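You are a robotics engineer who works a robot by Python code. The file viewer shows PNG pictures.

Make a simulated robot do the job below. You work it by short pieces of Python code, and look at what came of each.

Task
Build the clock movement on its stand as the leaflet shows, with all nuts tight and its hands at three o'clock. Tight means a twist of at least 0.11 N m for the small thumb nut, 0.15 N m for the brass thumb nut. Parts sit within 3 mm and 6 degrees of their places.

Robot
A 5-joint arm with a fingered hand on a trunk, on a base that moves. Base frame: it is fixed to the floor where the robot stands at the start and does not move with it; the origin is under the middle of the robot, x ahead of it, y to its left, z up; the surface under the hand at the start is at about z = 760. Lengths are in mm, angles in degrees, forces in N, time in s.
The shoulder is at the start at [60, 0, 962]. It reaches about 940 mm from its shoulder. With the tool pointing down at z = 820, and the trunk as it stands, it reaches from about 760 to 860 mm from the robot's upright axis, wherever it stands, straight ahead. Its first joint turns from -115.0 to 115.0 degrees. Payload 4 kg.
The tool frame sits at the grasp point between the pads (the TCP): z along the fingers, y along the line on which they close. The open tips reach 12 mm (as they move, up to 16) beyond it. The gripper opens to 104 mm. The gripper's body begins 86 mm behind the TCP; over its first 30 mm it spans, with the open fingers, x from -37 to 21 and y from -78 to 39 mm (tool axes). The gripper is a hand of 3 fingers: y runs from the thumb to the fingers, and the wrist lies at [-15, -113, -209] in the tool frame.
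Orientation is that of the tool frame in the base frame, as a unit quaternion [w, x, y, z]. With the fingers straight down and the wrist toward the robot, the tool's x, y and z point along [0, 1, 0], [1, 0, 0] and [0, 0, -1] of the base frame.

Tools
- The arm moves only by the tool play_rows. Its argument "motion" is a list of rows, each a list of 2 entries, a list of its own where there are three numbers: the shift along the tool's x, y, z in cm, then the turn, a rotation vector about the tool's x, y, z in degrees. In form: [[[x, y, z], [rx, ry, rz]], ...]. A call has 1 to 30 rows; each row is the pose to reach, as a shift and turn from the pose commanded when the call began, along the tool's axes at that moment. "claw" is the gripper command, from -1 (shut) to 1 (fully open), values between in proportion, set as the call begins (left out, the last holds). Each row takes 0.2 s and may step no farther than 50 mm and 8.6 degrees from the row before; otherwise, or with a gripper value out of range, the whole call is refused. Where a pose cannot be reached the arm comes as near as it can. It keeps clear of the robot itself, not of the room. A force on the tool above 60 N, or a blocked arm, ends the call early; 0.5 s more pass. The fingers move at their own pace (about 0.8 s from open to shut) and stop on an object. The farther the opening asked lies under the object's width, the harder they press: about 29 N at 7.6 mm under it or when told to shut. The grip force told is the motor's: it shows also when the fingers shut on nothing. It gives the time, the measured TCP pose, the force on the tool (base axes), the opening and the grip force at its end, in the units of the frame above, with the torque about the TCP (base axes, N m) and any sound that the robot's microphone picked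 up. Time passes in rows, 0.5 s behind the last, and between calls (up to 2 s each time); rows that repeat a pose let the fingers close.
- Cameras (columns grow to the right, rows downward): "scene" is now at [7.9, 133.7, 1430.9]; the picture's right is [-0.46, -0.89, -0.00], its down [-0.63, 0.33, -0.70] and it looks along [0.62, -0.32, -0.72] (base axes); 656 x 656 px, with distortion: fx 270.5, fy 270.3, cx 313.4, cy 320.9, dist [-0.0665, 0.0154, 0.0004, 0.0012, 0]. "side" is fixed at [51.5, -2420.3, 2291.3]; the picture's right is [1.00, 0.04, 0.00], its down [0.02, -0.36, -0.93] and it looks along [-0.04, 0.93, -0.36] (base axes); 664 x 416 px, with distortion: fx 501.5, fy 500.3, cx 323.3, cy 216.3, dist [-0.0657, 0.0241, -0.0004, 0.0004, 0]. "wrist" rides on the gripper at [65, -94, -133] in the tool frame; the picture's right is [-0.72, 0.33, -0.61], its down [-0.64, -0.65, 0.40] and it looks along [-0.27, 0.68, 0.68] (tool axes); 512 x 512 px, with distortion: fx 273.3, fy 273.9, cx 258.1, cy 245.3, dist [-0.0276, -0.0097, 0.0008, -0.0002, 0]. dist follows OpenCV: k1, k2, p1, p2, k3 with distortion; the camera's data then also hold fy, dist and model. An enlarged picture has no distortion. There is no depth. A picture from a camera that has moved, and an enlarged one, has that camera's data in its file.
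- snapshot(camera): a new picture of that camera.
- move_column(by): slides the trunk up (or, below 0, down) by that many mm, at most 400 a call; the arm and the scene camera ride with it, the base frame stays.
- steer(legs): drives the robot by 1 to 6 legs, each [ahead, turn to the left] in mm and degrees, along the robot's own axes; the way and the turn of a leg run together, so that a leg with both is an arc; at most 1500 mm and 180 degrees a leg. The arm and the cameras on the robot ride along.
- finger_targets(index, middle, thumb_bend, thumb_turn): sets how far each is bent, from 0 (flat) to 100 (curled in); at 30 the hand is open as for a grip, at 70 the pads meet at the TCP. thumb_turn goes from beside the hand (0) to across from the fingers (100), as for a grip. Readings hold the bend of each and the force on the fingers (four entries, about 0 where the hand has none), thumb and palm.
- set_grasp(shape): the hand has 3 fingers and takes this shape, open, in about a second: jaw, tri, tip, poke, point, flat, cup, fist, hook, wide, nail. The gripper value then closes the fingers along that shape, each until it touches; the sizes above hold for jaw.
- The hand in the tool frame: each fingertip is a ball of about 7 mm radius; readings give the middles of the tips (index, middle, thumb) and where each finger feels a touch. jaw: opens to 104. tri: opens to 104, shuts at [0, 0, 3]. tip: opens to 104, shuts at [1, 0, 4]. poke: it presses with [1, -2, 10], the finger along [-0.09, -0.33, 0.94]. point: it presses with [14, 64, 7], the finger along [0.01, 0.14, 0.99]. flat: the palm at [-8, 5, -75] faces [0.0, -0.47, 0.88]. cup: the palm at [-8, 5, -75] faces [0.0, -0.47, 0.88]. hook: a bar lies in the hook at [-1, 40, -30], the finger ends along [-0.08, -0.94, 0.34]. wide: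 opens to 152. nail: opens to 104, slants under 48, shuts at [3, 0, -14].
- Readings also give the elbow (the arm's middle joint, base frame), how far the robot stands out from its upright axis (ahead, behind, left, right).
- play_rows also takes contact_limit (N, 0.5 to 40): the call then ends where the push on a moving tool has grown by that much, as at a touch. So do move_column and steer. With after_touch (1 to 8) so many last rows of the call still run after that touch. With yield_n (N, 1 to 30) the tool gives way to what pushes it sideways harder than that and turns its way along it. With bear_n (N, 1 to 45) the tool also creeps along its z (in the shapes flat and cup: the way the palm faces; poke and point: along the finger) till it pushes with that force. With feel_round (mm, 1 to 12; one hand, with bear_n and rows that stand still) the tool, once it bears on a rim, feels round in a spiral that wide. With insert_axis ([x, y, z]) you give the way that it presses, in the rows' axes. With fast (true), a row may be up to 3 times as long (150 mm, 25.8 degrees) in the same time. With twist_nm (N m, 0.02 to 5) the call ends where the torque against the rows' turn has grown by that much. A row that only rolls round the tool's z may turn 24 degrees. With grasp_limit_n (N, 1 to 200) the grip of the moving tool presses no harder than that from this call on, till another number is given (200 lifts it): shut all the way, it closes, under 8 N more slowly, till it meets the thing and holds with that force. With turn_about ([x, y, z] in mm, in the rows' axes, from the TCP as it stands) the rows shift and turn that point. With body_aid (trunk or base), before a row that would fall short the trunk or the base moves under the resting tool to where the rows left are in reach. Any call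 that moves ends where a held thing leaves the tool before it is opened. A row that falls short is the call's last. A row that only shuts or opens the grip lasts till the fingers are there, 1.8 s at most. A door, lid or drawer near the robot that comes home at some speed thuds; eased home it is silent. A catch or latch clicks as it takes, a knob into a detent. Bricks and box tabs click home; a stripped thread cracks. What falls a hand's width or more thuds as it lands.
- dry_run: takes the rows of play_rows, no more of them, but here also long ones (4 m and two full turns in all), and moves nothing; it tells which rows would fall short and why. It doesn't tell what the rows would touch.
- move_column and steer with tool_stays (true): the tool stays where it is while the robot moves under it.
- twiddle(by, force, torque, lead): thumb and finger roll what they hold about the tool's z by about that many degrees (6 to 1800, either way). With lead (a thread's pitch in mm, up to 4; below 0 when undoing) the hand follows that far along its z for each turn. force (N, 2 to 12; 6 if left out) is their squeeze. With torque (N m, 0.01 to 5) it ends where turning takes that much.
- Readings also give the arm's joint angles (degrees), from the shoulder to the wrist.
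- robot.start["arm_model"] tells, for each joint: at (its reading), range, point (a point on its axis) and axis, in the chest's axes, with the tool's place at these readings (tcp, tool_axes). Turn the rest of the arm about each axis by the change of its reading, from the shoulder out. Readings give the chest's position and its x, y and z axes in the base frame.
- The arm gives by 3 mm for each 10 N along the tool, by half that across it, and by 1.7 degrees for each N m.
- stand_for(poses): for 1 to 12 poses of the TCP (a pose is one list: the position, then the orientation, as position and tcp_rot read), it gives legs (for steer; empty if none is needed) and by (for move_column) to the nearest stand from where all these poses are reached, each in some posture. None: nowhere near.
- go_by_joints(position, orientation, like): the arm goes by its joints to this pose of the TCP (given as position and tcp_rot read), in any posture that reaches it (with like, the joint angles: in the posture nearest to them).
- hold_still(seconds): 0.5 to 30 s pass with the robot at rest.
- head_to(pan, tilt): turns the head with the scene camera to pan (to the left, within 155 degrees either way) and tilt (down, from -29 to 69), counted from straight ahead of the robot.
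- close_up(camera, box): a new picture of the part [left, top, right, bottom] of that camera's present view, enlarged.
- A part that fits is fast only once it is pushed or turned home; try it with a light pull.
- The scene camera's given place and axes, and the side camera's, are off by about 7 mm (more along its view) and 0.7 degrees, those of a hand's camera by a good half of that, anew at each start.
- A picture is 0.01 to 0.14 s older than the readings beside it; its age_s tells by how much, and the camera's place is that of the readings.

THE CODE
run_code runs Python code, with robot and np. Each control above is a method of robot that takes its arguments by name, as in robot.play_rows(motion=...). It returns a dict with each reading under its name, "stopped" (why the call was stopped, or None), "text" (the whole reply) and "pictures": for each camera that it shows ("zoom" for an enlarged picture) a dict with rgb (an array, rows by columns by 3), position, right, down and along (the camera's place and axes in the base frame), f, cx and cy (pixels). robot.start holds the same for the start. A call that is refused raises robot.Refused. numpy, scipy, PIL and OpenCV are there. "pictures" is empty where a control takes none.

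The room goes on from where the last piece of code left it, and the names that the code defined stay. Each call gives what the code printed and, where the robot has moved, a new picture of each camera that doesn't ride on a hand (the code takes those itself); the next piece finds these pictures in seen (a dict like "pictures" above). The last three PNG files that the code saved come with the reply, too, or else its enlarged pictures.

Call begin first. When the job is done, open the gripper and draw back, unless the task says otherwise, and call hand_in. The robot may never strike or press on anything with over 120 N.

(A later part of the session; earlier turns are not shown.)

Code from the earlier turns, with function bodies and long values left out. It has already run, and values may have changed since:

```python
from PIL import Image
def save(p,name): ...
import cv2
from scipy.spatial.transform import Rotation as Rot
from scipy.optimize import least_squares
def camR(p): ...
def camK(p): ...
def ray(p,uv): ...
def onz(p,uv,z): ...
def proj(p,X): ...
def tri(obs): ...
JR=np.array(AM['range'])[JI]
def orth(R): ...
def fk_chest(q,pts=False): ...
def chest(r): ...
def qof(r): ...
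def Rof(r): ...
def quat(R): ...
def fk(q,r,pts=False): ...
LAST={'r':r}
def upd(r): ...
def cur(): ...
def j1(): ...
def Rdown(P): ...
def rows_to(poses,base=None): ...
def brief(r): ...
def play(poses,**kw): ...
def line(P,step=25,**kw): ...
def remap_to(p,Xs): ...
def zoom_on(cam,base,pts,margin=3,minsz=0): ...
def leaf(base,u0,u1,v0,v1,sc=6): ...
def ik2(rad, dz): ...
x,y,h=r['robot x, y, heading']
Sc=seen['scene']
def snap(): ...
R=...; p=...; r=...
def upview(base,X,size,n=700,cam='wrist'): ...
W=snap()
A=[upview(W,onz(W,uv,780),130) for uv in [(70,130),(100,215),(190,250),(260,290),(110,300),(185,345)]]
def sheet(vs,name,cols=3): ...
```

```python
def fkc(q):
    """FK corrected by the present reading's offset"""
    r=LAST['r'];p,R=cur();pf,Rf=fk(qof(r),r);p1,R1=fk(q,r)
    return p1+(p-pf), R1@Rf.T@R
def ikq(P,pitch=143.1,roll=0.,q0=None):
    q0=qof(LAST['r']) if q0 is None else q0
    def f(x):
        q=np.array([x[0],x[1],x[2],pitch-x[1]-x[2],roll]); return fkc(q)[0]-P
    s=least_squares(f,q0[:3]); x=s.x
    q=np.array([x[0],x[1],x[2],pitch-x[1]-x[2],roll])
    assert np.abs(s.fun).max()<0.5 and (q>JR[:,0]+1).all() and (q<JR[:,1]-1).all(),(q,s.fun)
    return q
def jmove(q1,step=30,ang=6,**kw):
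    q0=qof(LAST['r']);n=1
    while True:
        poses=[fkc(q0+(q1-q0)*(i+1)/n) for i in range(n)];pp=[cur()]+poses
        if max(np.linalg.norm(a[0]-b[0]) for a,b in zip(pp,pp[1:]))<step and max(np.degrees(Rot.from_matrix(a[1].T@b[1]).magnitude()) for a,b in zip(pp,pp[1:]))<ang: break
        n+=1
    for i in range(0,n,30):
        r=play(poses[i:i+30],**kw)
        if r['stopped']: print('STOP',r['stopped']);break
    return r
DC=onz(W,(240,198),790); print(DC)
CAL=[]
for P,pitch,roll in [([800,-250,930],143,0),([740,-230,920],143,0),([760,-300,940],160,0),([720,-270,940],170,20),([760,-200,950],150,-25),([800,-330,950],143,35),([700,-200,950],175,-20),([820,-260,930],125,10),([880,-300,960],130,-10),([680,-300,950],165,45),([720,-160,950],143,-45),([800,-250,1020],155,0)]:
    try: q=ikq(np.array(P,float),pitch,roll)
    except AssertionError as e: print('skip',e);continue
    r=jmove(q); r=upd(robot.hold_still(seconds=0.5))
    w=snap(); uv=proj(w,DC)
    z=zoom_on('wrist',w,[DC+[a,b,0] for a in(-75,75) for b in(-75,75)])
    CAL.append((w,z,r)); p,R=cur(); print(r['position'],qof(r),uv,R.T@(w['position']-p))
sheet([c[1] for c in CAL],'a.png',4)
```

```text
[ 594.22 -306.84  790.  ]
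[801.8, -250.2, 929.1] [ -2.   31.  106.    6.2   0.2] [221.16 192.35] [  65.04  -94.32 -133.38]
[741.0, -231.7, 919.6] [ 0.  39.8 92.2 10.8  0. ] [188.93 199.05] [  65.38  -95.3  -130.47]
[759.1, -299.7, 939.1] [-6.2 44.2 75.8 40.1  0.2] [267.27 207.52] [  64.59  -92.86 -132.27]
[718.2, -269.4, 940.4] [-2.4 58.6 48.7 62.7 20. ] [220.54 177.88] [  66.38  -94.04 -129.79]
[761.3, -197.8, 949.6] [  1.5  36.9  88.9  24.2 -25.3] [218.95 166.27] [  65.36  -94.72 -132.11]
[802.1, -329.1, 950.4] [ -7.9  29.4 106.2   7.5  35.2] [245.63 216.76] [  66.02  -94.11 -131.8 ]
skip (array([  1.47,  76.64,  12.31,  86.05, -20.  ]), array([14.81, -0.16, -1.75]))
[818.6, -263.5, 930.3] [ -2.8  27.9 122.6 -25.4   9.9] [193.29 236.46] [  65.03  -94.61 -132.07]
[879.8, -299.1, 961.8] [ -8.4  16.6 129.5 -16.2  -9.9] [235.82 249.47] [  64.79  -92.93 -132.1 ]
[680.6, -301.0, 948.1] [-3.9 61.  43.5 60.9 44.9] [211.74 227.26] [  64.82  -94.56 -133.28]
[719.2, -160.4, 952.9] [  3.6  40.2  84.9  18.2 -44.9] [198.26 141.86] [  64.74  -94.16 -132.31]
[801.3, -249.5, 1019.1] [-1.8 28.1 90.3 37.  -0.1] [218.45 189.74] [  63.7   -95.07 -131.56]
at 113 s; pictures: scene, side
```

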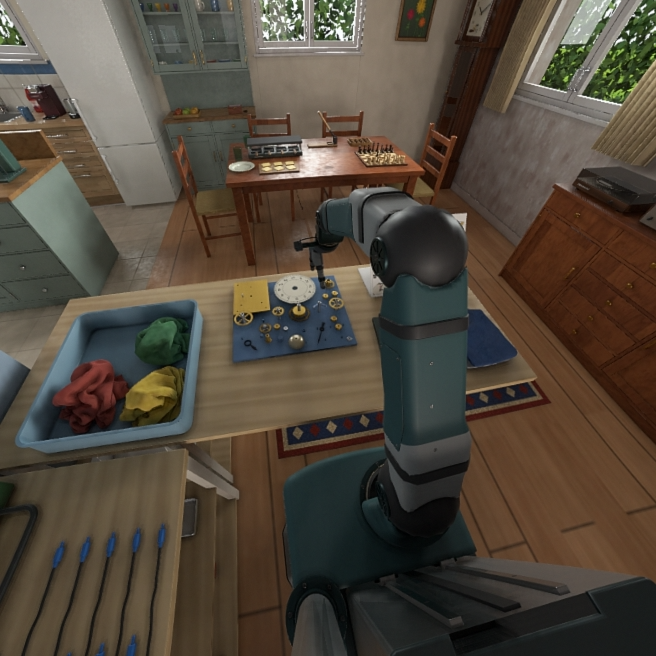

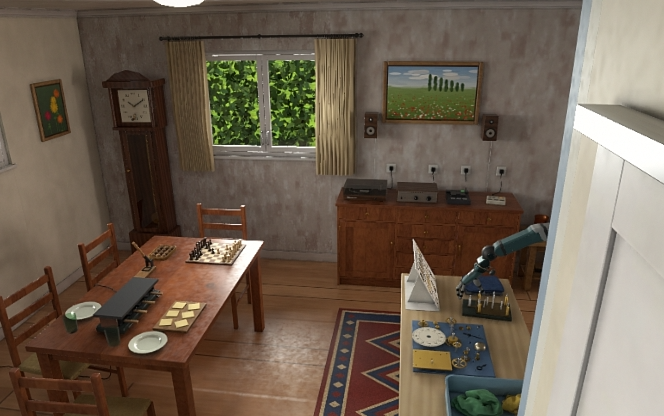

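```python
def topview(p,C,size,sc=4,ang=0):
    """plane z=C[2]; image up = -x (away from the robot), right = +y"""
    n=int(size*sc);g=(np.arange(n)-(n-1)/2)/sc;U,V=np.meshgrid(g,g)
    a=np.radians(ang);ev=np.array([np.cos(a),np.sin(a),0]);eu=np.array([-np.sin(a),np.cos(a),0])
    X=np.array(C,float)+U[...,None]*eu+V[...,None]*ev
    return remap_to(p,X),(lambda uv: np.array(C,float)+(uv[0]-(n-1)/2)/sc*eu+(uv[1]-(n-1)/2)/sc*ev)
T=[topview(c[1],DC,160,4) for c in CAL]
sheet([cv2.resize(t[0],(400,400),interpolation=cv2.INTER_AREA) for t in T],'a.png',4)
print(CAL[0][1]['rgb'].shape, np.array(CAL[0][1]['position'])-CAL[0][0]['position'])
```

```text
(512, 512, 3) [0. 0. 0.]
at 113 s; pictures: a.png
```

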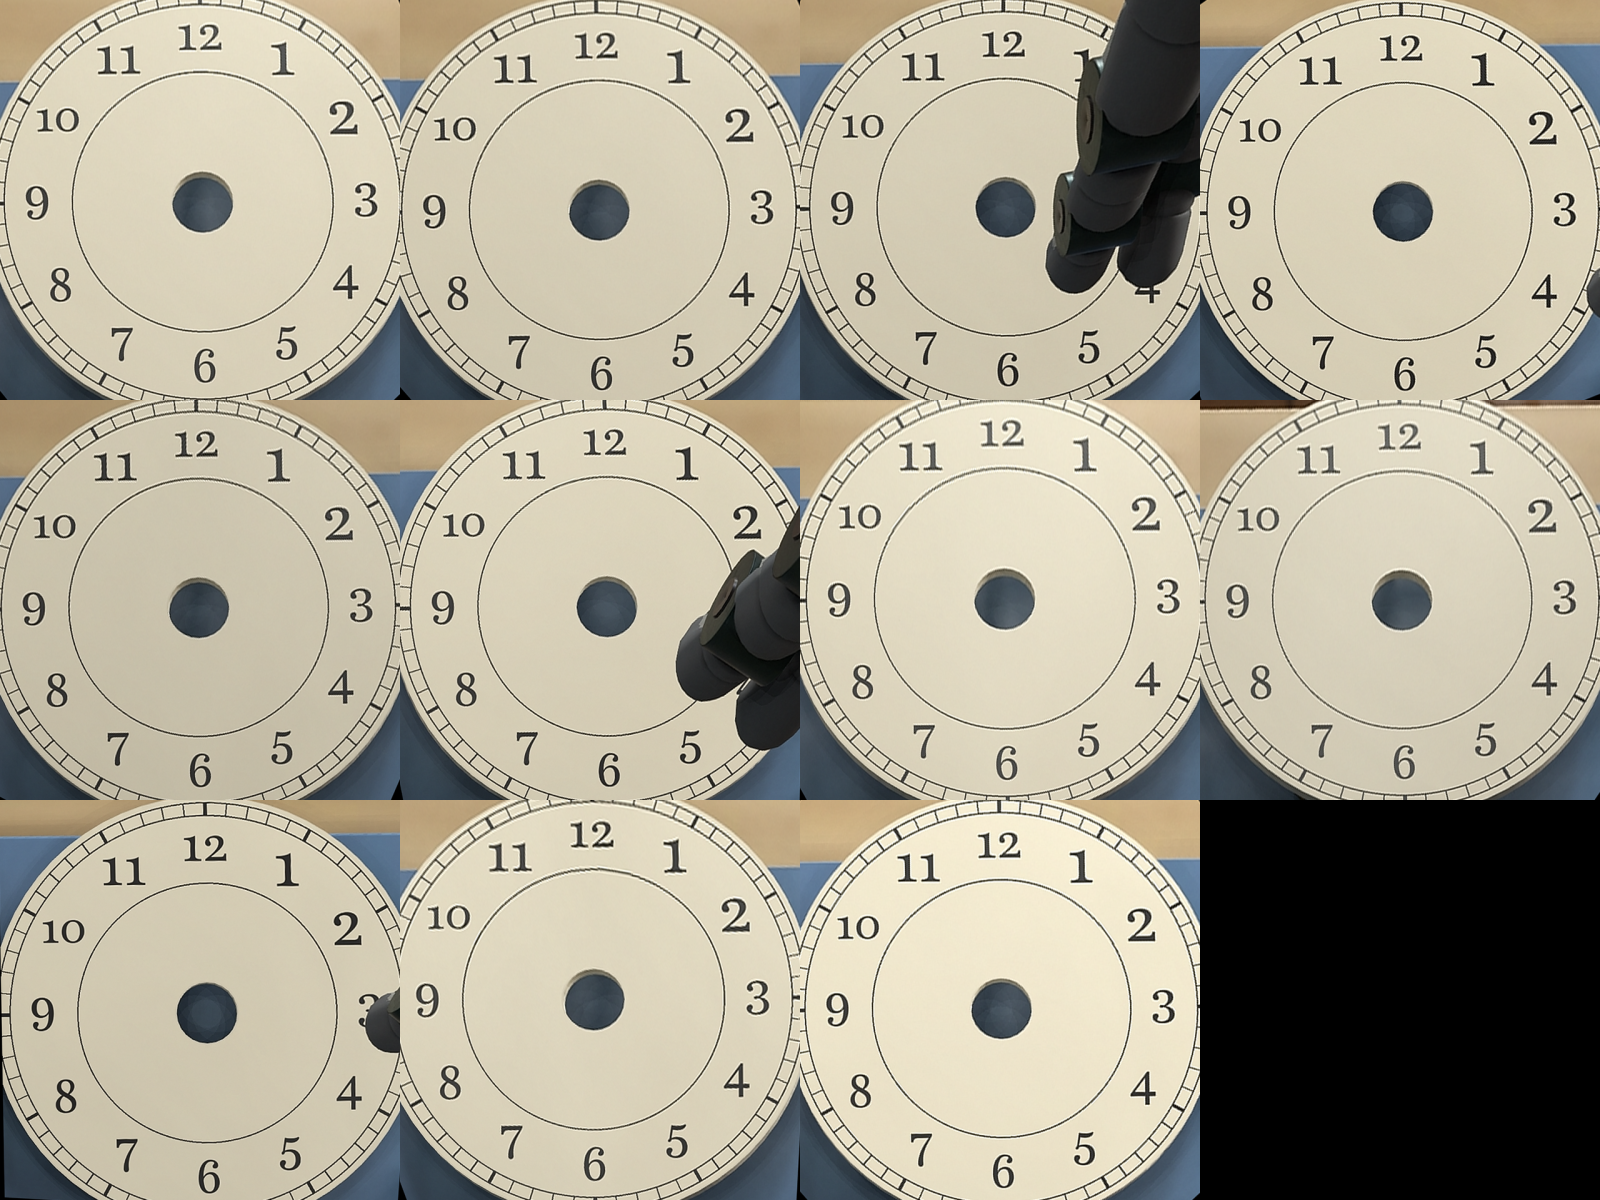

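```python
def gray(im): return cv2.cvtColor(im,cv2.COLOR_RGB2GRAY).astype(np.float32)
def subpix(M):
    y,x=np.unravel_index(np.argmax(M),M.shape)
    if 0<y<M.shape[0]-1 and 0<x<M.shape[1]-1:
        dx=(M[y,x-1]-M[y,x+1])/(2*(M[y,x-1]-2*M[y,x]+M[y,x+1]));dy=(M[y-1,x]-M[y+1,x])/(2*(M[y-1,x]-2*M[y,x]+M[y+1,x]))
    else: dx=dy=0
    return x+dx,y+dy,M[y,x]
G=[cv2.GaussianBlur(gray(t[0]),(0,0),1.2) for t in T]
ref=3;c0=np.array([203*1.6,211*1.6]);obs=[]
feat=[(c0+163*1.6*np.array([np.sin(k*np.pi/6),-np.cos(k*np.pi/6)])).round().astype(int) for k in range(12)]
for k,(x,y) in enumerate(feat):
    h=28;tp=G[ref][y-h:y+h+1,x-h:x+h+1]
    for i,g in enumerate(G):
        gp=cv2.copyMakeBorder(g,60,60,60,60,cv2.BORDER_REPLICATE)
        M=cv2.matchTemplate(gp[y:y+121,x:x+121],tp,cv2.TM_CCOEFF_NORMED);a,b,s=subpix(M)
        if s>0.93:
            X=T[i][1]((x-60+a+h,y-60+b+h)); obs.append((i,k,proj(CAL[i][1],X)))
print(len(obs))
X0=np.array([T[ref][1](f) for f in feat])
def resid(x,mode,free=False):
    dR=Rot.from_rotvec(x[:3]).as_matrix();dt=x[3:6];X=x[6:42].reshape(12,3);out=[]
    cams=[]
    for i,(w,z,r) in enumerate(CAL):
        if mode=='cam': Rc=camR(w);o=np.array(w['position'])
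        else:
            p,R=w['tcp'];Rc=R@RC0;o=p+R@tC0
        o=o+Rc@dt;Rc=Rc@dR
        if free:
            e=x[42+6*i:48+6*i];o=o+e[:3];Rc=Rot.from_rotvec(np.radians(e[3:])).as_matrix()@Rc
        cams.append((o,Rc))
    for i,k,uv in obs:
        o,Rc=cams[i];z=CAL[i][1];c=(X[k]-o)@Rc
        out+=[z['f']*c[0]/c[2]+z['cx']-uv[0],z.get('fy',z['f'])*c[1]/c[2]+z['cy']-uv[1]]
    if free: out+=list(x[42:]*np.tile([.2,.2,.2,1,1,1],len(CAL)))
    return np.array(out)
RC0=orth(sum(c[0]['tcp'][1].T@camR(c[0]) for c in CAL)); tC0=np.mean([c[0]['tcp'][1].T@(c[0]['position']-c[0]['tcp'][0]) for c in CAL],0)
print(RC0,tC0,[round(c[1]['f']) for c in CAL])
for mode in['cam','tcp']:
    s=least_squares(resid,np.r_[np.zeros(6),X0.ravel()],args=(mode,),x_scale='jac'); print(mode,'rms',np.sqrt(np.mean(s.fun**2)),np.degrees(s.x[:3]),s.x[3:6],s.x[6:42].reshape(12,3).mean(0),s.x[6:42].reshape(12,3)[:,2])
    s=least_squares(resid,np.r_[s.x,np.zeros(6*len(CAL))],args=(mode,True),x_scale='jac'); print(' free rms',np.sqrt(np.mean(s.fun[:2*len(obs)]**2)),np.degrees(s.x[:3]),s.x[3:6]);print(s.x[42:].reshape(-1,6))
```

```text
125
[[-0.72 -0.64 -0.27]
 [ 0.33 -0.65  0.68]
 [-0.61  0.4   0.68]] [  65.08  -94.24 -131.92] [1049, 826, 901, 803, 1037, 1255, 1116, 1342, 1036, 894, 1117]
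cam rms 1.7383951270571922 [ 0.05  0.14 -0.13] [-2.27  1.23  0.32] [ 601.76 -306.13  793.54] [793.34 793.34 793.39 793.72 793.47 793.68 793.74 793.77 793.69 793.57 793.44 793.35]
 free rms 0.028877475108424176 [-0.13  0.36  0.11] [-4.4  -0.08  1.6 ]
[[-0.42 -0.74 -1.    0.08  0.01 -0.05]
 [-1.08  0.82  0.88 -0.02 -0.02 -0.14]
 [ 0.58 -0.56  0.78 -0.04  0.06 -0.01]
 [ 0.45  0.64  1.2   0.02  0.08  0.03]
 [-0.55 -0.37  0.37  0.    0.01 -0.07]
 [ 0.12  0.1  -0.33 -0.02  0.01  0.04]
 [ 0.21 -0.15 -0.09  0.01 -0.09  0.06]
 [ 0.49  0.19  0.2  -0.02  0.    0.  ]
 [ 0.22 -0.27 -0.77  0.04 -0.02 -0.01]
 [ 0.43  0.27 -1.02  0.03 -0.1   0.12]
 [-0.46  0.07 -0.22 -0.02  0.    0.02]]
tcp rms 1.4700391007168543 [-0.2   0.44 -0.42] [-4.27 -0.73  1.84] [ 601.05 -305.7   792.32] [792.19 792.62 792.82 792.91 792.68 792.67 792.45 792.2  791.92 791.74 791.74 791.91]
 free rms 0.030265454517686 [-0.05  0.48 -0.02] [-4.46  0.7   1.32]
[[-0.28 -0.64  0.25 -0.03 -0.06  0.1 ]
 [-0.23  0.64 -0.34  0.03  0.02  0.06]
 [-0.68 -0.3   0.35  0.06 -0.04 -0.15]
 [ 0.38 -0.57 -0.53  0.04  0.04  0.08]
 [ 0.05 -0.6   0.5   0.   -0.06 -0.05]
 [-0.24 -0.42 -0.21 -0.04  0.03  0.07]
 [ 0.66  0.25 -0.    0.    0.09 -0.07]
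 [-0.34  0.19  0.33 -0.05 -0.07 -0.03]
 [ 0.04  0.14  0.54  0.05  0.01  0.06]
 [ 0.29  0.22 -0.62  0.05 -0.01  0.04]
 [ 0.34  1.09 -0.27 -0.03  0.06 -0.1 ]]
at 113 s; pictures: none, as the robot has not moved
```

```python
def avgpose(w):
    p,R=w['tcp'];o=(p+R@tC0+np.array(w['position']))/2;Rc=orth(R@RC0+camR(w));return o,Rc
def resid2(x):
    dR=Rot.from_rotvec(x[:3]).as_matrix();dt=x[3:6];X=np.c_[x[6:30].reshape(12,2),np.full(12,x[30])];out=[];cams=[]
    for i,(w,z,r) in enumerate(CAL):
        o,Rc=avgpose(w);o=o+Rc@dt;Rc=Rc@dR;e=x[31+6*i:37+6*i];cams.append((o+e[:3],Rot.from_rotvec(np.radians(e[3:])).as_matrix()@Rc))
    for i,k,uv in obs:
        o,Rc=cams[i];z=CAL[i][1];c=(X[k]-o)@Rc
        out+=[(z['f']*c[0]/c[2]+z['cx']-uv[0])/0.05,(z['f']*c[1]/c[2]+z['cy']-uv[1])/0.05]
    return np.r_[out,x[31:]*np.tile([1/.37]*3+[1/.04]*3,len(CAL))]
s=least_squares(resid2,np.r_[np.zeros(6),X0[:,:2].ravel(),792,np.zeros(6*len(CAL))],x_scale='jac')
cov=np.linalg.inv(s.jac.T@s.jac);sd=np.sqrt(np.diag(cov))
print(np.degrees(s.x[:3]),np.degrees(sd[:3]),s.x[3:6],sd[3:6],'dial z',s.x[30],sd[30],s.x[31:].reshape(-1,6).std(0))
HE={'dR':Rot.from_rotvec(s.x[:3]).as_matrix(),'dt':s.x[3:6].copy()}
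DIALF=np.c_[s.x[6:30].reshape(12,2),np.full(12,s.x[30])]; print(DIALF.mean(0))
def setpose(p,o,Rc):
    p['position']=np.array(o);p['right'],p['down'],p['along']=Rc[:,0].copy(),Rc[:,1].copy(),Rc[:,2].copy();return p
def snap():
    p=dict(robot.snapshot(camera='wrist')['pictures']['wrist']);p['tcp']=cur();p['r']=LAST['r']
    o,Rc=avgpose(p);p['raw']=(o,Rc);p['cam']='wrist'
    return setpose(p,o+Rc@HE['dt'],Rc@HE['dR'])
def zoom_on(cam,base,pts,margin=3,minsz=0):
    uv=np.atleast_2d(proj(base,pts)); H,Wd=base['rgb'].shape[:2]
    lo=uv.min(0)-margin;hi=uv.max(0)+margin;c=(lo+hi)/2;s=min(max((hi-lo).max(),minsz),H)/2
    c=np.clip(c,s,[Wd-s,H-s])
    box=[int(round(v)) for v in [c[0]-s,c[1]-s,c[0]+s,c[1]+s]]
    z=dict(robot.close_up(camera=cam,box=box)['pictures']['zoom'])
    return setpose(z,base['position'],camR(base))
def rest(t=0.5): return upd(robot.hold_still(seconds=t))
SC=np.array([960,25,815.])
SV=[]
for P,pitch,roll in [([1000,-20,960],143,0),([1010,60,950],150,0),([960,70,950],165,0),([960,-40,950],160,30)]:
    try: q=ikq(np.array(P,float),pitch,roll)
    except AssertionError as e: print('skip',e);continue
    r=jmove(q); r=rest(); w=snap(); SV.append(w); print(r['position'],qof(r))
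sheet(SV,'a.png',2)
```

```text
[-0.11  0.38  0.06] [0.03 0.02 0.03] [-4.39  0.17  1.67] [0.36 0.31 0.7 ] dial z 792.51620828084 0.4949836923482515 [0.33 0.44 0.43 0.03 0.03 0.05]
[ 601.11 -306.03  792.52]
[998.6, -16.6, 959.3] [ 28.7   7.6 136.5  -1.2  -0.5]
[1009.9, 58.3, 947.9] [ 37.5  14.5 126.1   9.4   0.3]
[960.0, 70.2, 950.9] [ 35.4  27.  103.   34.8   0.3]
[962.9, -37.1, 951.2] [ 26.3  16.4 120.8  23.   29.2]
at 121 s; pictures: scene, side, a.png
```

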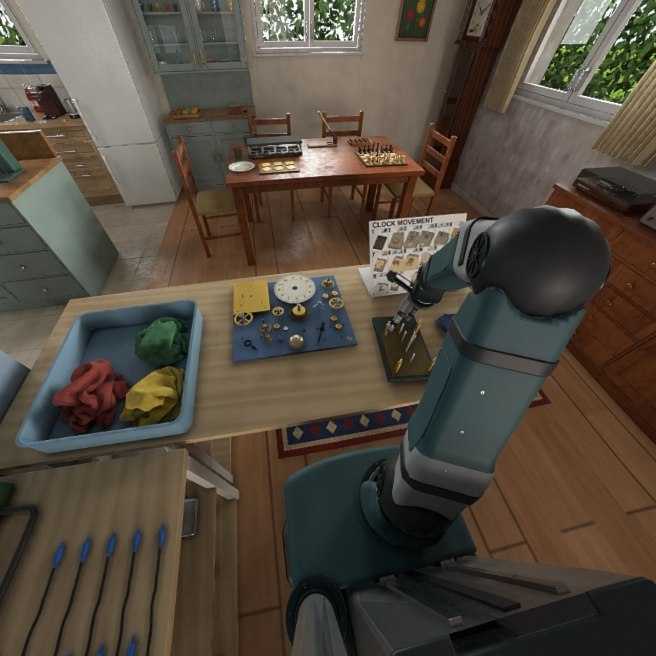

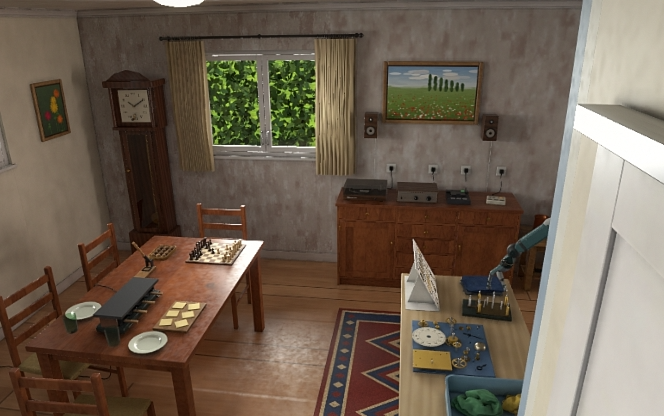

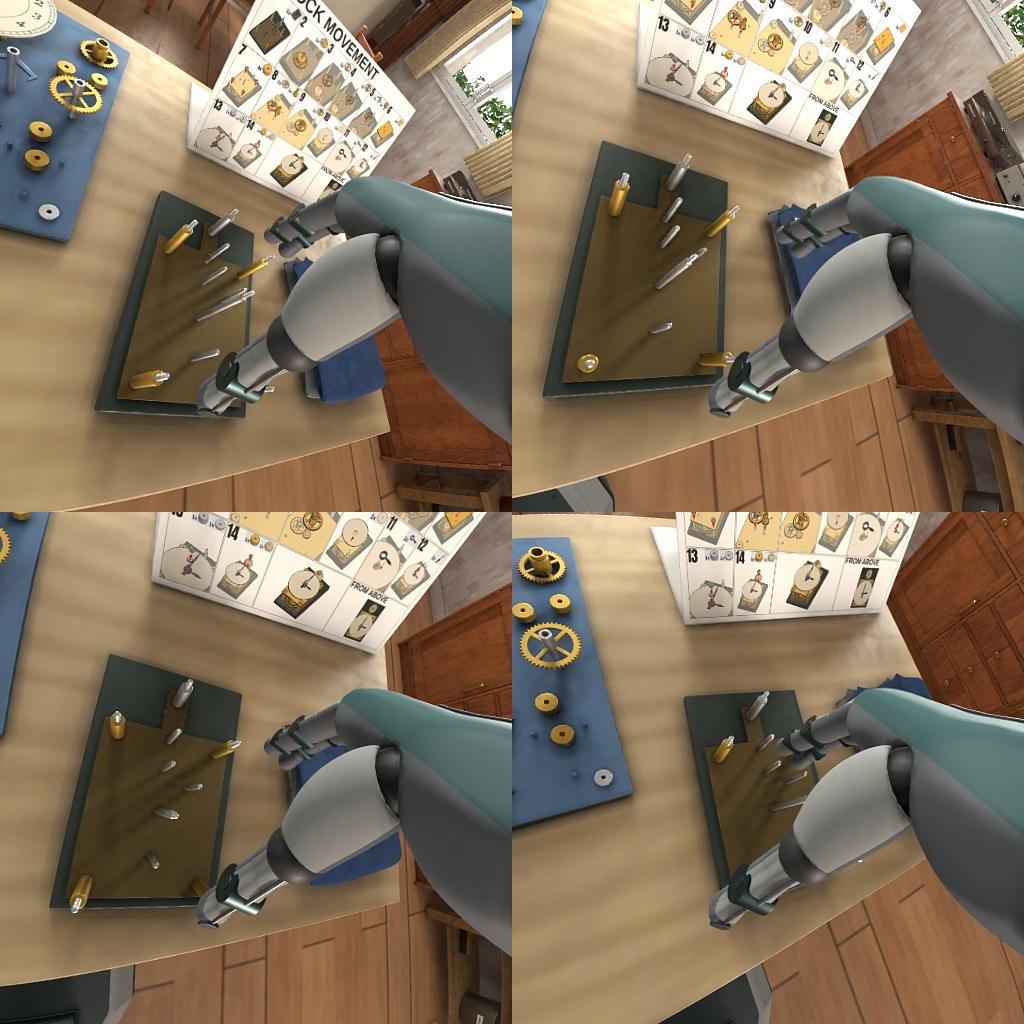

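```python
import time
def hires(base,pts=None,box=None,s=4,cam='wrist'):
    H,Wd=base['rgb'].shape[:2]
    if box is None:
        uv=np.atleast_2d(proj(base,pts));lo=np.clip(uv.min(0)-3,0,[Wd,H]);hi=np.clip(uv.max(0)+3,0,[Wd,H])
    else: lo=np.array(box[:2],float);hi=np.array(box[2:],float)
    ts=H/s;n=np.maximum(1,np.ceil((hi-lo-8)/(ts-8))).astype(int);tiles=[]
    for j in range(n[1]):
        for i in range(n[0]):
            c=[(lo[k]+hi[k])/2 if n[k]==1 else lo[k]+ts/2+(hi[k]-lo[k]-ts)*m/(n[k]-1) for k,m in((0,i),(1,j))]
            c=np.clip(c,ts/2,[Wd-ts/2,H-ts/2]);x0,y0=int(round(c[0]-ts/2)),int(round(c[1]-ts/2))
            tiles.append(robot.close_up(camera=cam,box=[x0,y0,min(Wd,x0+int(ts)),min(H,y0+int(ts))])['pictures']['zoom'])
    f=base['f']*s
    ext=np.array([[(-t['cx'])/t['f'],(-t['cy'])/t['f'],(t['rgb'].shape[1]-1-t['cx'])/t['f'],(t['rgb'].shape[0]-1-t['cy'])/t['f']] for t in tiles])
    x0,y0=ext[:,:2].min(0);x1,y1=ext[:,2:].max(0);w,h=int((x1-x0)*f),int((y1-y0)*f)
    U,V=np.meshgrid(x0+np.arange(w)/f,y0+np.arange(h)/f);acc=np.zeros((h,w,3),np.float32);wt=np.zeros((h,w),np.float32)
    for t in tiles:
        u=(U*t['f']+t['cx']).astype(np.float32);v=(V*t['f']+t['cy']).astype(np.float32);th,tw=t['rgb'].shape[:2]
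        m=np.clip(np.minimum(np.minimum(u,tw-1-u),np.minimum(v,th-1-v))+0.5,0,20).astype(np.float32)
        acc+=cv2.remap(t['rgb'],u,v,cv2.INTER_CUBIC,borderMode=cv2.BORDER_REPLICATE)*m[...,None];wt+=m
    out=dict(rgb=(acc/np.maximum(wt,1e-6)[...,None]).clip(0,255).astype(np.uint8),f=f,cx=-x0*f,cy=-y0*f,tcp=base.get('tcp'),r=base.get('r'),raw=base.get('raw'),valid=wt>0)
    return setpose(out,base['position'],camR(base))
def boxpts(C,a,b,z0,z1): return [np.array([C[0]+i*a,C[1]+j*b,z]) for i in(-1,1) for j in(-1,1) for z in(z0,z1)]
SV=[];t0=time.time()
for P,pitch,roll in [([960,70,950],165,0),([1010,60,930],150,0),([1000,-20,930],143,0),([1000,30,900],125,0),([930,130,930],150,-25)]:
    try: q=ikq(np.array(P,float),pitch,roll)
    except AssertionError as e: print('skip',e);continue
    r=jmove(q); r=rest(); w=snap(); SV.append(hires(w,boxpts([950,25],130,85,760,850),s=3)); print(r['position'],qof(r),SV[-1]['rgb'].shape,time.time()-t0)
save(SV[0],'a.png');save(SV[2],'b.png');save(SV[3],'c.png')
```

```text
[956.6, 66.4, 949.5] [ 34.9  27.3 102.6  35.2   0.5] (1092, 731, 3) 13.448240995407104
[1012.9, 61.8, 928.4] [ 38.2  17.1 126.8   6.1  -0.1] (1212, 835, 3) 25.869587182998657
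[1000.3, -22.4, 932.5] [ 28.3  11.2 137.9  -6.    0.3] (932, 674, 3) 35.52138662338257
[999.1, 28.7, 897.0] [ 33.9  23.1 144.  -42.1  -0.1] (1276, 1056, 3) 49.34343981742859
[929.5, 130.5, 932.1] [ 36.9  30.4 103.5  15.8 -24.9] (1717, 1728, 3) 80.86543917655945
at 131 s; pictures: scene, side, a.png, b.png, c.png
```

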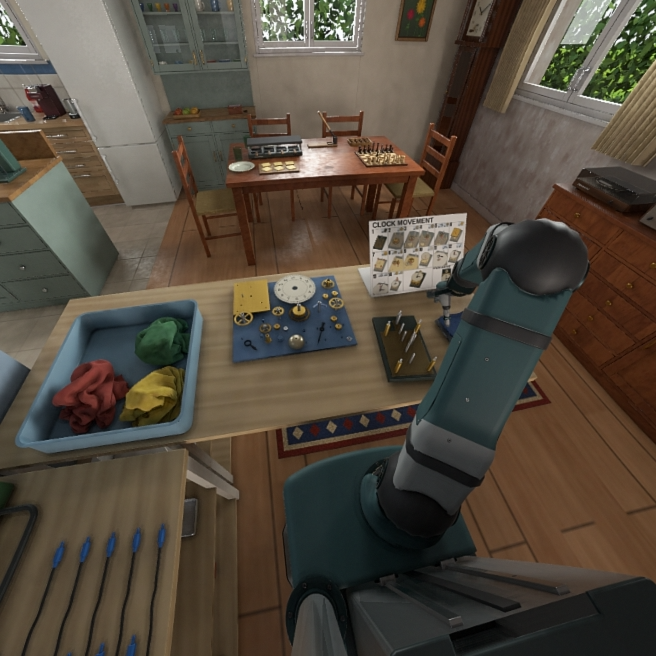

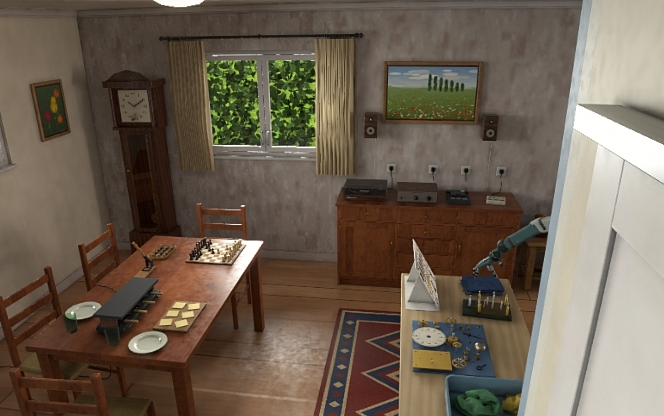

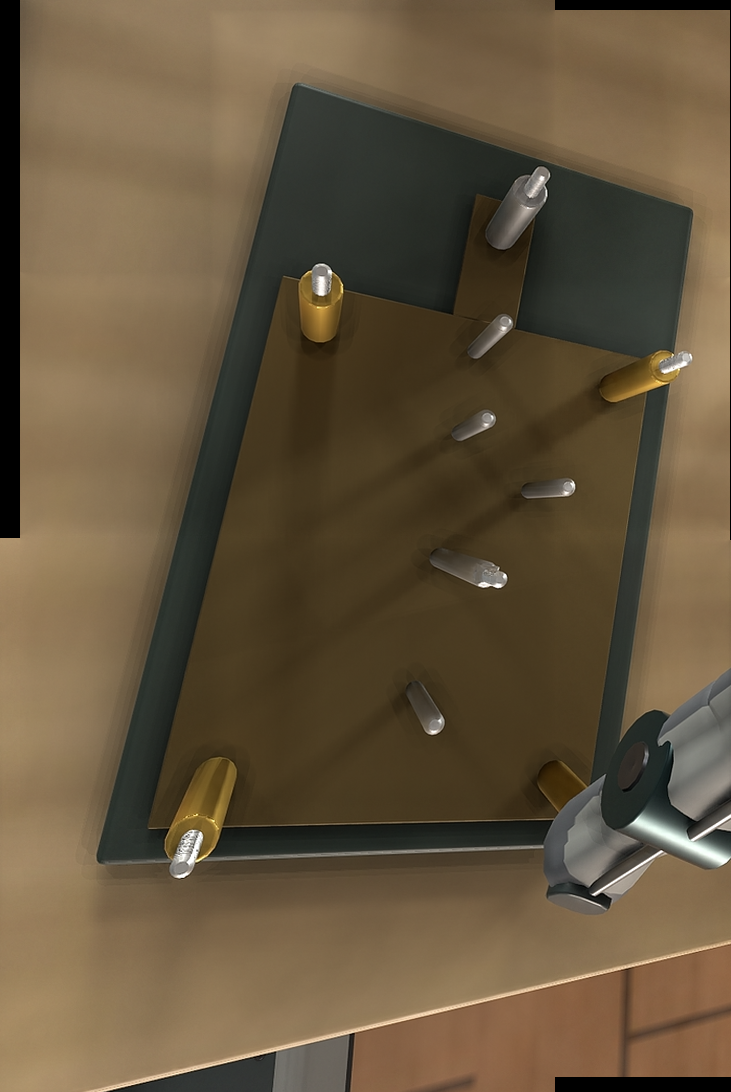

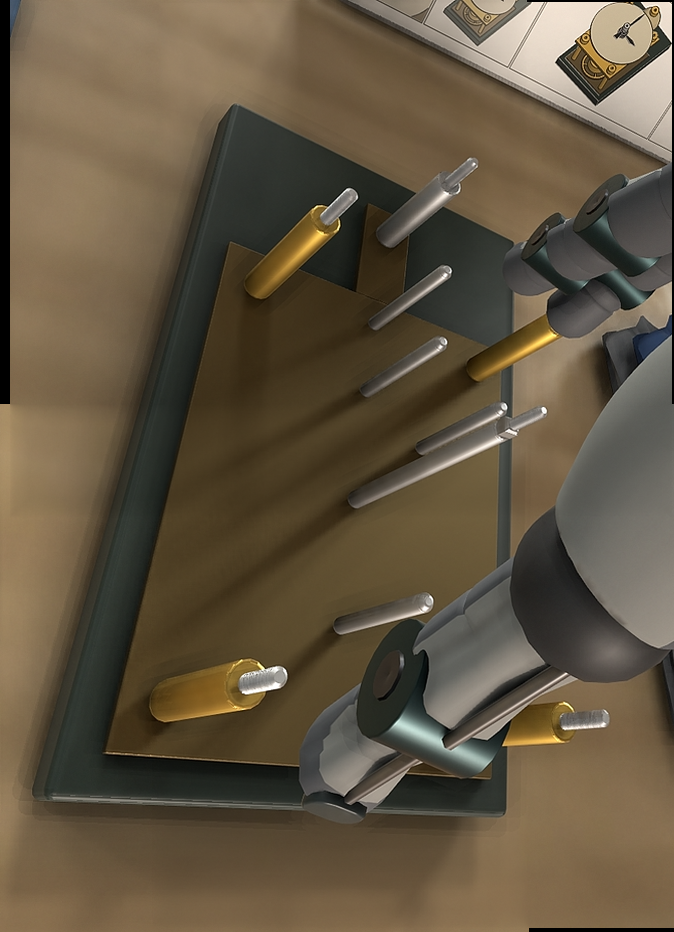

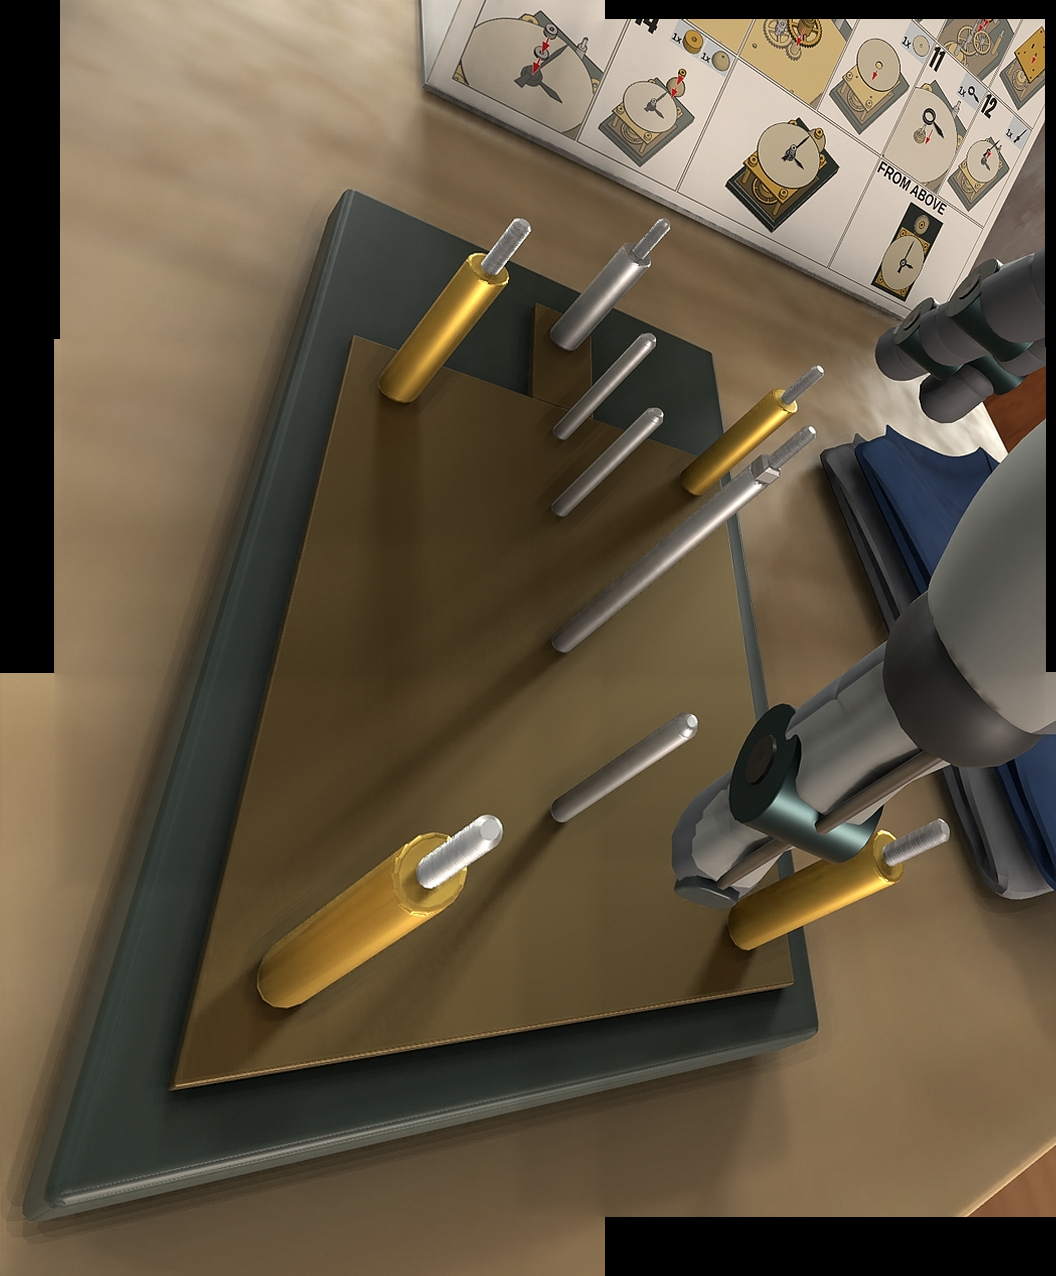

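```python
pts={'FL':{0:(322,271),2:(350,194),3:(521,226)},'FR':{0:(686,358),3:(818,371)},'NL':{0:(180,870),2:(279,677),3:(488,831)},'NR':{2:(604,718),3:(942,828)},
'bell':{0:(543,172),2:(473,162),3:(664,223)},'anchor':{0:(506,321),2:(447,270),3:(650,338)},'escape':{0:(488,418),2:(443,342),3:(657,413)},'third':{0:(569,487),2:(503,407)},
'centre':{0:(501,580),2:(544,410),3:(812,431)},'barrel':{0:(435,725),2:(428,601),3:(690,722)},'cFL':{0:(283,277),2:(230,242),3:(354,336)},'cNL':{0:(149,827),2:(106,752),3:(172,1086)},
'bFL':{0:(297,85),2:(234,105),3:(350,191)},'bFR':{0:(690,210),3:(712,352)},'shFL':{0:(322,289),2:(326,219),3:(489,270)},'shNL':{0:(190,839),2:(246,684),3:(429,874)},'shbell':{0:(531,192),2:(450,183),3:(636,256)}}
TP={}
for k,v in pts.items():
    TP[k],e=tri([(SV[i],uv) for i,uv in v.items()]); print(k,TP[k],e)
print(onz(SV[3],(792,983),TP['cNL'][2]))
```

```text
FL [886.33 -15.59 858.41] [0.1, 0.27, 0.2]
FR [897.98  93.95 858.5 ] [0.3, 0.3]
NL [1035.84  -31.76  860.99] [0.19, 0.24, 0.43]
NR [1046.9    77.17  859.92] [0.5, 0.5]
bell [841.27  44.57 851.39] [0.09, 0.46, 0.39]
anchor [889.04  38.46 839.17] [0.04, 0.35, 0.39]
escape [921.16  34.98 839.61] [0.03, 0.53, 0.54]
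third [941.67  62.33 839.77] [0.02, 0.02]
centre [967.04  31.29 894.26] [0.19, 0.29, 0.44]
barrel [1012.59   26.16  840.12] [0.17, 0.24, 0.4]
cFL [871.05 -28.76 785.23] [0.06, 0.26, 0.22]
cNL [1048.66  -47.46  785.1 ] [0.07, 0.37, 0.42]
bFL [796.52 -31.69 779.29] [0.17, 0.1, 0.19]
bFR [813.96 126.52 781.81] [0.03, 0.03]
shFL [886.99 -15.45 841.11] [0.12, 0.45, 0.38]
shNL [1035.71  -31.72  841.64] [0.23, 0.41, 0.21]
shbell [841.72  44.73 834.31] [0.09, 0.73, 0.69]
[1062.93   90.15  785.1 ]
at 131 s; pictures: none, as the robot has not moved
```

```python
from scipy.ndimage import map_coordinates, gaussian_filter1d
def pin_proj(v,o,Rc,X):
    c=(X-o)@Rc; return np.c_[v['f']*c[:,0]/c[:,2]+v['cx'],v['f']*c[:,1]/c[:,2]+v['cy']]
def prim_pts(pr,oc):
    """points and tangents in the object frame; oc = camera in the object frame"""
    k=pr[0]
    if k=='cyl':
        _,x,y,r,z0,z1,n=pr[:7]; d=oc[:2]-[x,y];D=np.hypot(*d);b=np.arctan2(d[1],d[0]);h=np.arccos(min(0.999,r/max(D,1e-6)))
        sides=pr[7] if len(pr)>7 else (-1,1)
        zz=np.linspace(z0,z1,n);P=np.vstack([np.c_[np.full(n,x+r*np.cos(b+s*h)),np.full(n,y+r*np.sin(b+s*h)),zz] for s in sides])
        return P,np.tile([0,0,1.],(len(P),1))
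    if k in('circ','near','far'):
        _,x,y,z,r,n=pr[:6];d=oc[:2]-[x,y];b=np.arctan2(d[1],d[0]);sp=np.radians(pr[6] if len(pr)>6 else 70)
        a=np.linspace(0,2*np.pi,n,endpoint=False) if k=='circ' else b+(0 if k=='near' else np.pi)+np.linspace(-sp,sp,n)
        return np.c_[x+r*np.cos(a),y+r*np.sin(a),np.full(n,z)],np.c_[-np.sin(a),np.cos(a),np.zeros(n)]
    if k=='line':
        _,p0,p1,n=pr;p0=np.array(p0,float);p1=np.array(p1,float);t=np.linspace(0.06,0.94,n)[:,None]
        return p0+(p1-p0)*t,np.tile((p1-p0)/np.linalg.norm(p1-p0),(n,1))
def model_uv(v,prims,Ro,to,o=None,Rc=None):
    o=v['position'] if o is None else o;Rc=camR(v) if Rc is None else Rc
    oc=Ro.T@(o-to);L=[prim_pts(p,oc) for p in prims];P=np.vstack([l[0] for l in L])@Ro.T+to;Tn=np.vstack([l[1] for l in L])@Ro.T
    uv=pin_proj(v,o,Rc,P);t=pin_proj(v,o,Rc,P+0.1*Tn)-uv;t/=np.maximum(np.linalg.norm(t,axis=1),1e-9)[:,None]
    return uv,np.c_[-t[:,1],t[:,0]]
def edges(v,uv,nr,rng,thr=5):
    if '_f' not in v: v['_f']=cv2.GaussianBlur(v['rgb'].astype(np.float32),(0,0),0.7)
    I=v['_f'];s=np.arange(-rng-1,rng+1.01,0.5);tg=np.c_[nr[:,1],-nr[:,0]];prof=0
    for a in(-1.5,0,1.5):
        Q=uv[:,None,:]+s[None,:,None]*nr[:,None,:]+a*tg[:,None,:]
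        prof=prof+cv2.remap(I,Q[...,0].astype(np.float32),Q[...,1].astype(np.float32),cv2.INTER_LINEAR,borderMode=cv2.BORDER_REPLICATE)/3
    g=np.linalg.norm(prof[:,2:]-prof[:,:-2],axis=2);s=s[1:-1]
    pk=np.zeros_like(g,bool);pk[:,1:-1]=(g[:,1:-1]>=g[:,:-2])&(g[:,1:-1]>g[:,2:])
    sc=np.where(pk,np.minimum(g,40)**0.7*np.exp(-0.5*(s/(0.7*rng))**2)+g*1e-3,0);j=np.clip(sc.argmax(1),1,len(s)-2);i=np.arange(len(uv))
    den=g[i,j-1]-2*g[i,j]+g[i,j+1];off=s[j]+0.5*np.clip(np.where(den<0,(g[i,j-1]-g[i,j+1])/(2*np.minimum(den,-1e-6)),0),-1,1)
    H,Wd=I.shape[:2];ok=(sc.max(1)>0)&(g[i,j]>thr)&(uv[:,0]>rng)&(uv[:,0]<Wd-rng-1)&(uv[:,1]>rng)&(uv[:,1]<H-rng-1)
    ii=np.clip(uv[:,1].astype(int),0,H-1),np.clip(uv[:,0].astype(int),0,Wd-1)
    if 'valid' in v: ok&=v['valid'][ii]
    if 'mask' in v: ok&=v['mask'][ii]
    return uv+off[:,None]*nr,ok
def efit(views,fn,x0,sig,ranges=(12,8,5,3,2.5),thr=5,xp=None,noise=0.7):
    """fn(x,i)->(uv,normals); gaussian prior sig about xp"""
    x=np.array(x0,float);xp=x.copy() if xp is None else np.array(xp,float);sig=np.array(sig,float)
    for rng in ranges:
        M=[]
        for i,v in enumerate(views):
            uv,nr=fn(x,i);e,ok=edges(v,uv,nr,rng,thr);M.append((e,nr,ok))
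        def res(x): return np.concatenate([((fn(x,i)[0]-e)*nr).sum(1)[ok] for i,(e,nr,ok) in enumerate(M)])
        r0=res(x);J=np.array([(res(x+np.eye(len(x))[k]*1e-3)-r0)/1e-3 for k in range(len(x))]).T;dx=np.zeros(len(x))
        for it in range(12):
            rr=r0+J@dx;c=max(0.6,rng*0.3);w=1/(1+(rr/c)**2)**2/noise**2
            A=J.T@(J*w[:,None])+np.diag(1/sig**2);dx=np.linalg.solve(A,-J.T@(w*r0)-(x-xp)/sig**2)
        x=x+dx
    rr=res(x);n=sum(len(m[2]) for m in M)
    return x,dict(inl=round(float((np.abs(rr)<1).sum()/n),2),med=round(float(np.median(np.abs(rr))),2),sd=np.sqrt(np.diag(np.linalg.inv(A))),M=M)
def overlay(v,uvs,crop=True,sc=1,pad=30,size=None):
    uvs=uvs if isinstance(uvs,list) else [uvs];im=v['rgb'];H,Wd=im.shape[:2];al=np.vstack(uvs);x0=y0=0
    if crop:
        x0,y0=np.clip(al.min(0)-pad,0,[Wd-10,H-10]).astype(int);x1,y1=np.clip(al.max(0)+pad,10,[Wd,H]).astype(int);im=im[y0:y1,x0:x1]
    if size: sc=size/max(im.shape[:2])
    im=cv2.resize(im,None,fx=sc,fy=sc,interpolation=cv2.INTER_CUBIC if sc>=1 else cv2.INTER_AREA)
    for uv,col in zip(uvs,[(255,0,0),(0,255,0),(0,200,255),(255,0,255)]*3):
        for u in uv:
            if np.abs(u).max()<1e4: cv2.circle(im,(int(((u[0]-x0+.5)*sc-.5)*16),int(((u[1]-y0+.5)*sc-.5)*16)),18,col,-1,cv2.LINE_AA,4)
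    if size:
        o=np.zeros((size,size,3),np.uint8);o[:min(size,im.shape[0]),:min(size,im.shape[1])]=im[:size,:size];im=o
    return im
def Rz(a): return Rot.from_euler('z',a,degrees=True).as_matrix()
def rv(e): return Rot.from_rotvec(np.radians(e)).as_matrix()
names=['px','py','rp','hp','rs','rpin','barrel','esc','anch','bell','tx','ty','rc','hx','hy','rb','bx','by0','by1','bz']
m0=[55,75,7,56,3,3,-46,46,78.5,126.5,28.3,28.5,3.7,69,89,7,82,-98,165,-5]
def stand_prims(m):
    m=dict(zip(names,m));P=[]
    for a in(-1,1):
        for b in(-1,1):
            P+=[('cyl',a*m['px'],b*m['py'],m['rp'],4,50,10),('cyl',a*m['px'],b*m['py'],m['rs'],63,71,3),('circ',a*m['px'],b*m['py'],m['hp'],m['rp'],12),('near',a*m['px'],b*m['py'],0,m['rp'],5,60)]
    for x,y in[(0,m['barrel']),(0,m['esc']),(0,m['anch']),(m['tx'],m['ty'])]: P+=[('cyl',x,y,m['rpin'],4,50,10)]
    P+=[('cyl',0,0,m['rc'],4,84,16),('cyl',0,m['bell'],m['rb'],4,45,8)]
    c=[(-m['hx'],-m['hy'],0),(m['hx'],-m['hy'],0),(m['hx'],m['hy'],0),(-m['hx'],m['hy'],0)]
    P+=[('line',c[i],c[(i+1)%4],20) for i in range(4)]
    return P
def fn(x,i):
    v=SV[i];e=x[24+6*i:30+6*i]
    return model_uv(v,stand_prims(x[4:24]),Rz(x[3]),x[:3],v['position']+e[:3],rv(e[3:])@camR(v))
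x0=np.r_[967,31.2,785.1,83.87,m0,np.zeros(6*len(SV))]
sig=np.r_[3,3,3,2,np.full(20,1.5),np.tile([.4,.4,.4,.04,.04,.04],len(SV))]
xs,info=efit(SV,fn,x0,sig,ranges=(8,6,4,3,2.5,2.5))
print(xs[:4],dict(zip(names,xs[4:24].round(2))),info['inl'],info['med']);print(xs[24:].reshape(-1,6))
Image.fromarray(overlay(SV[3],fn(xs,3)[0])).save('a.png')
```

```text
[967.12  31.03 785.47  83.99] {'px': np.float64(54.8), 'py': np.float64(74.74), 'rp': np.float64(5.93), 'hp': np.float64(55.51), 'rs': np.float64(2.46), 'rpin': np.float64(2.96), 'barrel': np.float64(-45.83), 'esc': np.float64(47.52), 'anch': np.float64(79.67), 'bell': np.float64(125.57), 'tx': np.float64(27.76), 'ty': np.float64(28.48), 'rc': np.float64(3.46), 'hx': np.float64(69.66), 'hy': np.float64(89.57), 'rb': np.float64(5.99), 'bx': np.float64(82.0), 'by0': np.float64(-98.0), 'by1': np.float64(165.0), 'bz': np.float64(-5.0)} 0.78 0.2
[[ 0.07  0.07 -0.56  0.03 -0.01  0.01]
 [ 0.13  0.08  0.48  0.02  0.06  0.05]
 [-0.04 -0.07 -0.31  0.02 -0.01  0.02]
 [ 0.49  0.05  0.38 -0.01  0.01 -0.03]
 [-0.64 -0.13  0.   -0.01 -0.02 -0.05]]
at 131 s; pictures: a.png
```

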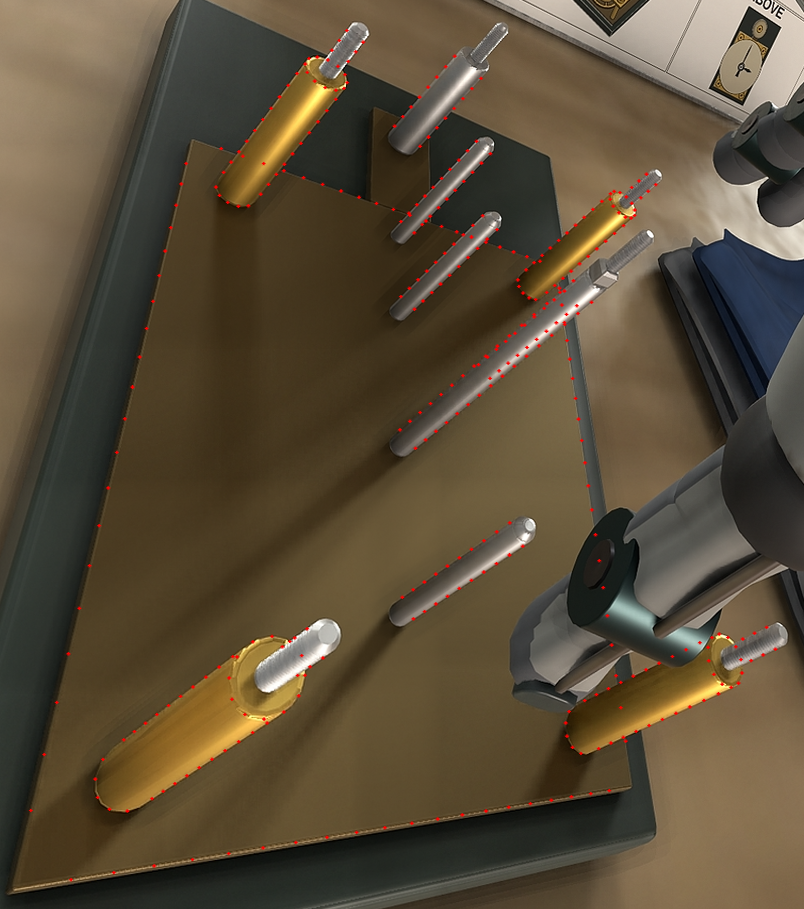

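```python
SM=dict(px=55,py=75,rp=5.95,hp=55.8,rs=2.47,rpin=2.97,barrel=-46,esc=47.7,anch=80,bell=126,tx=27.87,ty=28.6,rc=3.47,hx=69.95,hy=89.95,rb=6,bx=82,by0=-98,by1=165,bz=-5)
ST=dict(t=xs[:3].copy(),yaw=xs[3])
r=jmove(ikq(np.array([940,-130,960.])));brief(r)
def claw(c,n=2,**kw):
    return upd(robot.play_rows(motion=[[[0,0,0],[0,0,0]]]*n,claw=c,**kw))
ims=[]
for sh in['jaw','tri','tip','nail']:
    r=upd(robot.set_grasp(shape=sh))
    for c in[0,-0.5,-0.75,-0.9]:
        r=claw(c,3);print(sh,c,r['grip_width'],r['fingertips'],r['bend'],r['position'])
        if c==-0.75: ims.append(robot.close_up(camera='wrist',box=[150,180,360,390])['pictures']['zoom']['rgb'])
sheet(ims,'a.png',2)
```

```text
t 133.2 pos [937.7, -126.5, 959.8] F [-0.4, -0.6, 0.0] M [-0.02, 0.05, -0.01] w 103.7 gf 0.1 q [ 12.7  10.5 131.8   1.1  -0.2] stop None
jaw 0 51.5 [[6.2, 32.5, 3.8], [-10.8, 33.8, 3.9], [0.1, -34.1, 2.4]] [50.0, 50.0, 50.0, 100.0] [937.6, -126.8, 959.8]
jaw -0.5 23.6 [[6.1, 19.1, 4.2], [-11.2, 19.7, 3.8], [0.6, -19.7, 2.6]] [60.0, 61.0, 62.0, 100.0] [937.6, -126.8, 959.8]
jaw -0.75 14.5 [[6.4, 13.2, 4.7], [-10.8, 14.4, 4.0], [-0.1, -14.1, 2.4]] [66.0, 65.0, 64.0, 100.0] [937.6, -126.8, 959.8]
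jaw -0.9 4.6 [[5.9, 9.7, 3.3], [-10.9, 10.4, 3.8], [-0.1, -9.3, 3.0]] [68.0, 68.0, 68.0, 100.0] [937.6, -126.8, 959.8]
tri 0 50.3 [[8.8, 33.9, 4.0], [-8.4, 32.9, 3.9], [0.3, -32.8, 2.4]] [50.0, 51.0, 51.0, 100.0] [937.6, -126.8, 959.9]
tri -0.5 22.1 [[8.7, 19.6, 4.1], [-9.1, 18.6, 4.1], [0.0, -20.2, 2.9]] [60.0, 60.0, 62.0, 100.0] [937.6, -126.8, 959.8]
tri -0.75 13.2 [[9.5, 12.9, 4.1], [-8.3, 13.3, 2.4], [-0.4, -13.5, 2.2]] [65.0, 66.0, 65.0, 100.0] [937.6, -126.8, 959.8]
tri -0.9 4.1 [[8.8, 8.9, 4.2], [-9.5, 9.6, 3.6], [-0.5, -9.1, 2.9]] [69.0, 69.0, 69.0, 100.0] [937.6, -126.8, 959.8]
tip 0 51.4 [[0.1, 32.9, 4.6], [-9.2, -3.8, -47.7], [-0.4, -33.4, 3.0]] [50.0, 93.0, 50.0, 100.0] [937.6, -126.8, 959.8]
tip -0.5 25.4 [[0.1, 20.6, 4.5], [-9.2, -3.8, -47.7], [-0.2, -21.2, 3.9]] [60.0, 93.0, 61.0, 100.0] [937.6, -126.8, 959.8]
tip -0.75 12.8 [[1.1, 12.8, 3.7], [-9.2, -3.8, -47.7], [-0.1, -13.0, 3.1]] [66.0, 93.0, 66.0, 100.0] [937.6, -126.8, 959.8]
tip -0.9 7.4 [[0.5, 9.6, 4.5], [-9.1, -2.9, -47.1], [-0.7, -10.3, 2.4]] [67.0, 93.0, 68.0, 100.0] [937.6, -126.8, 959.9]
nail 0 52.2 [[0.0, 33.2, -11.4], [-9.2, -3.9, -47.0], [-0.4, -34.5, -12.2]] [56.0, 93.0, 38.0, 100.0] [937.6, -126.8, 959.8]
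nail -0.5 26.2 [[1.7, 19.6, -14.6], [-9.2, -3.9, -47.0], [1.3, -20.1, -14.9]] [71.0, 93.0, 50.0, 100.0] [937.6, -126.8, 959.8]
nail -0.75 13.4 [[3.4, 14.4, -14.1], [-9.2, -3.9, -47.0], [3.6, -14.6, -14.2]] [73.0, 93.0, 50.0, 100.0] [937.6, -126.8, 959.8]
nail -0.9 3.4 [[4.0, 9.0, -13.1], [-9.0, -3.8, -48.4], [3.0, -9.4, -15.1]] [75.0, 93.0, 50.0, 100.0] [937.6, -126.8, 959.8]
at 161 s; pictures: scene, side, a.png
```

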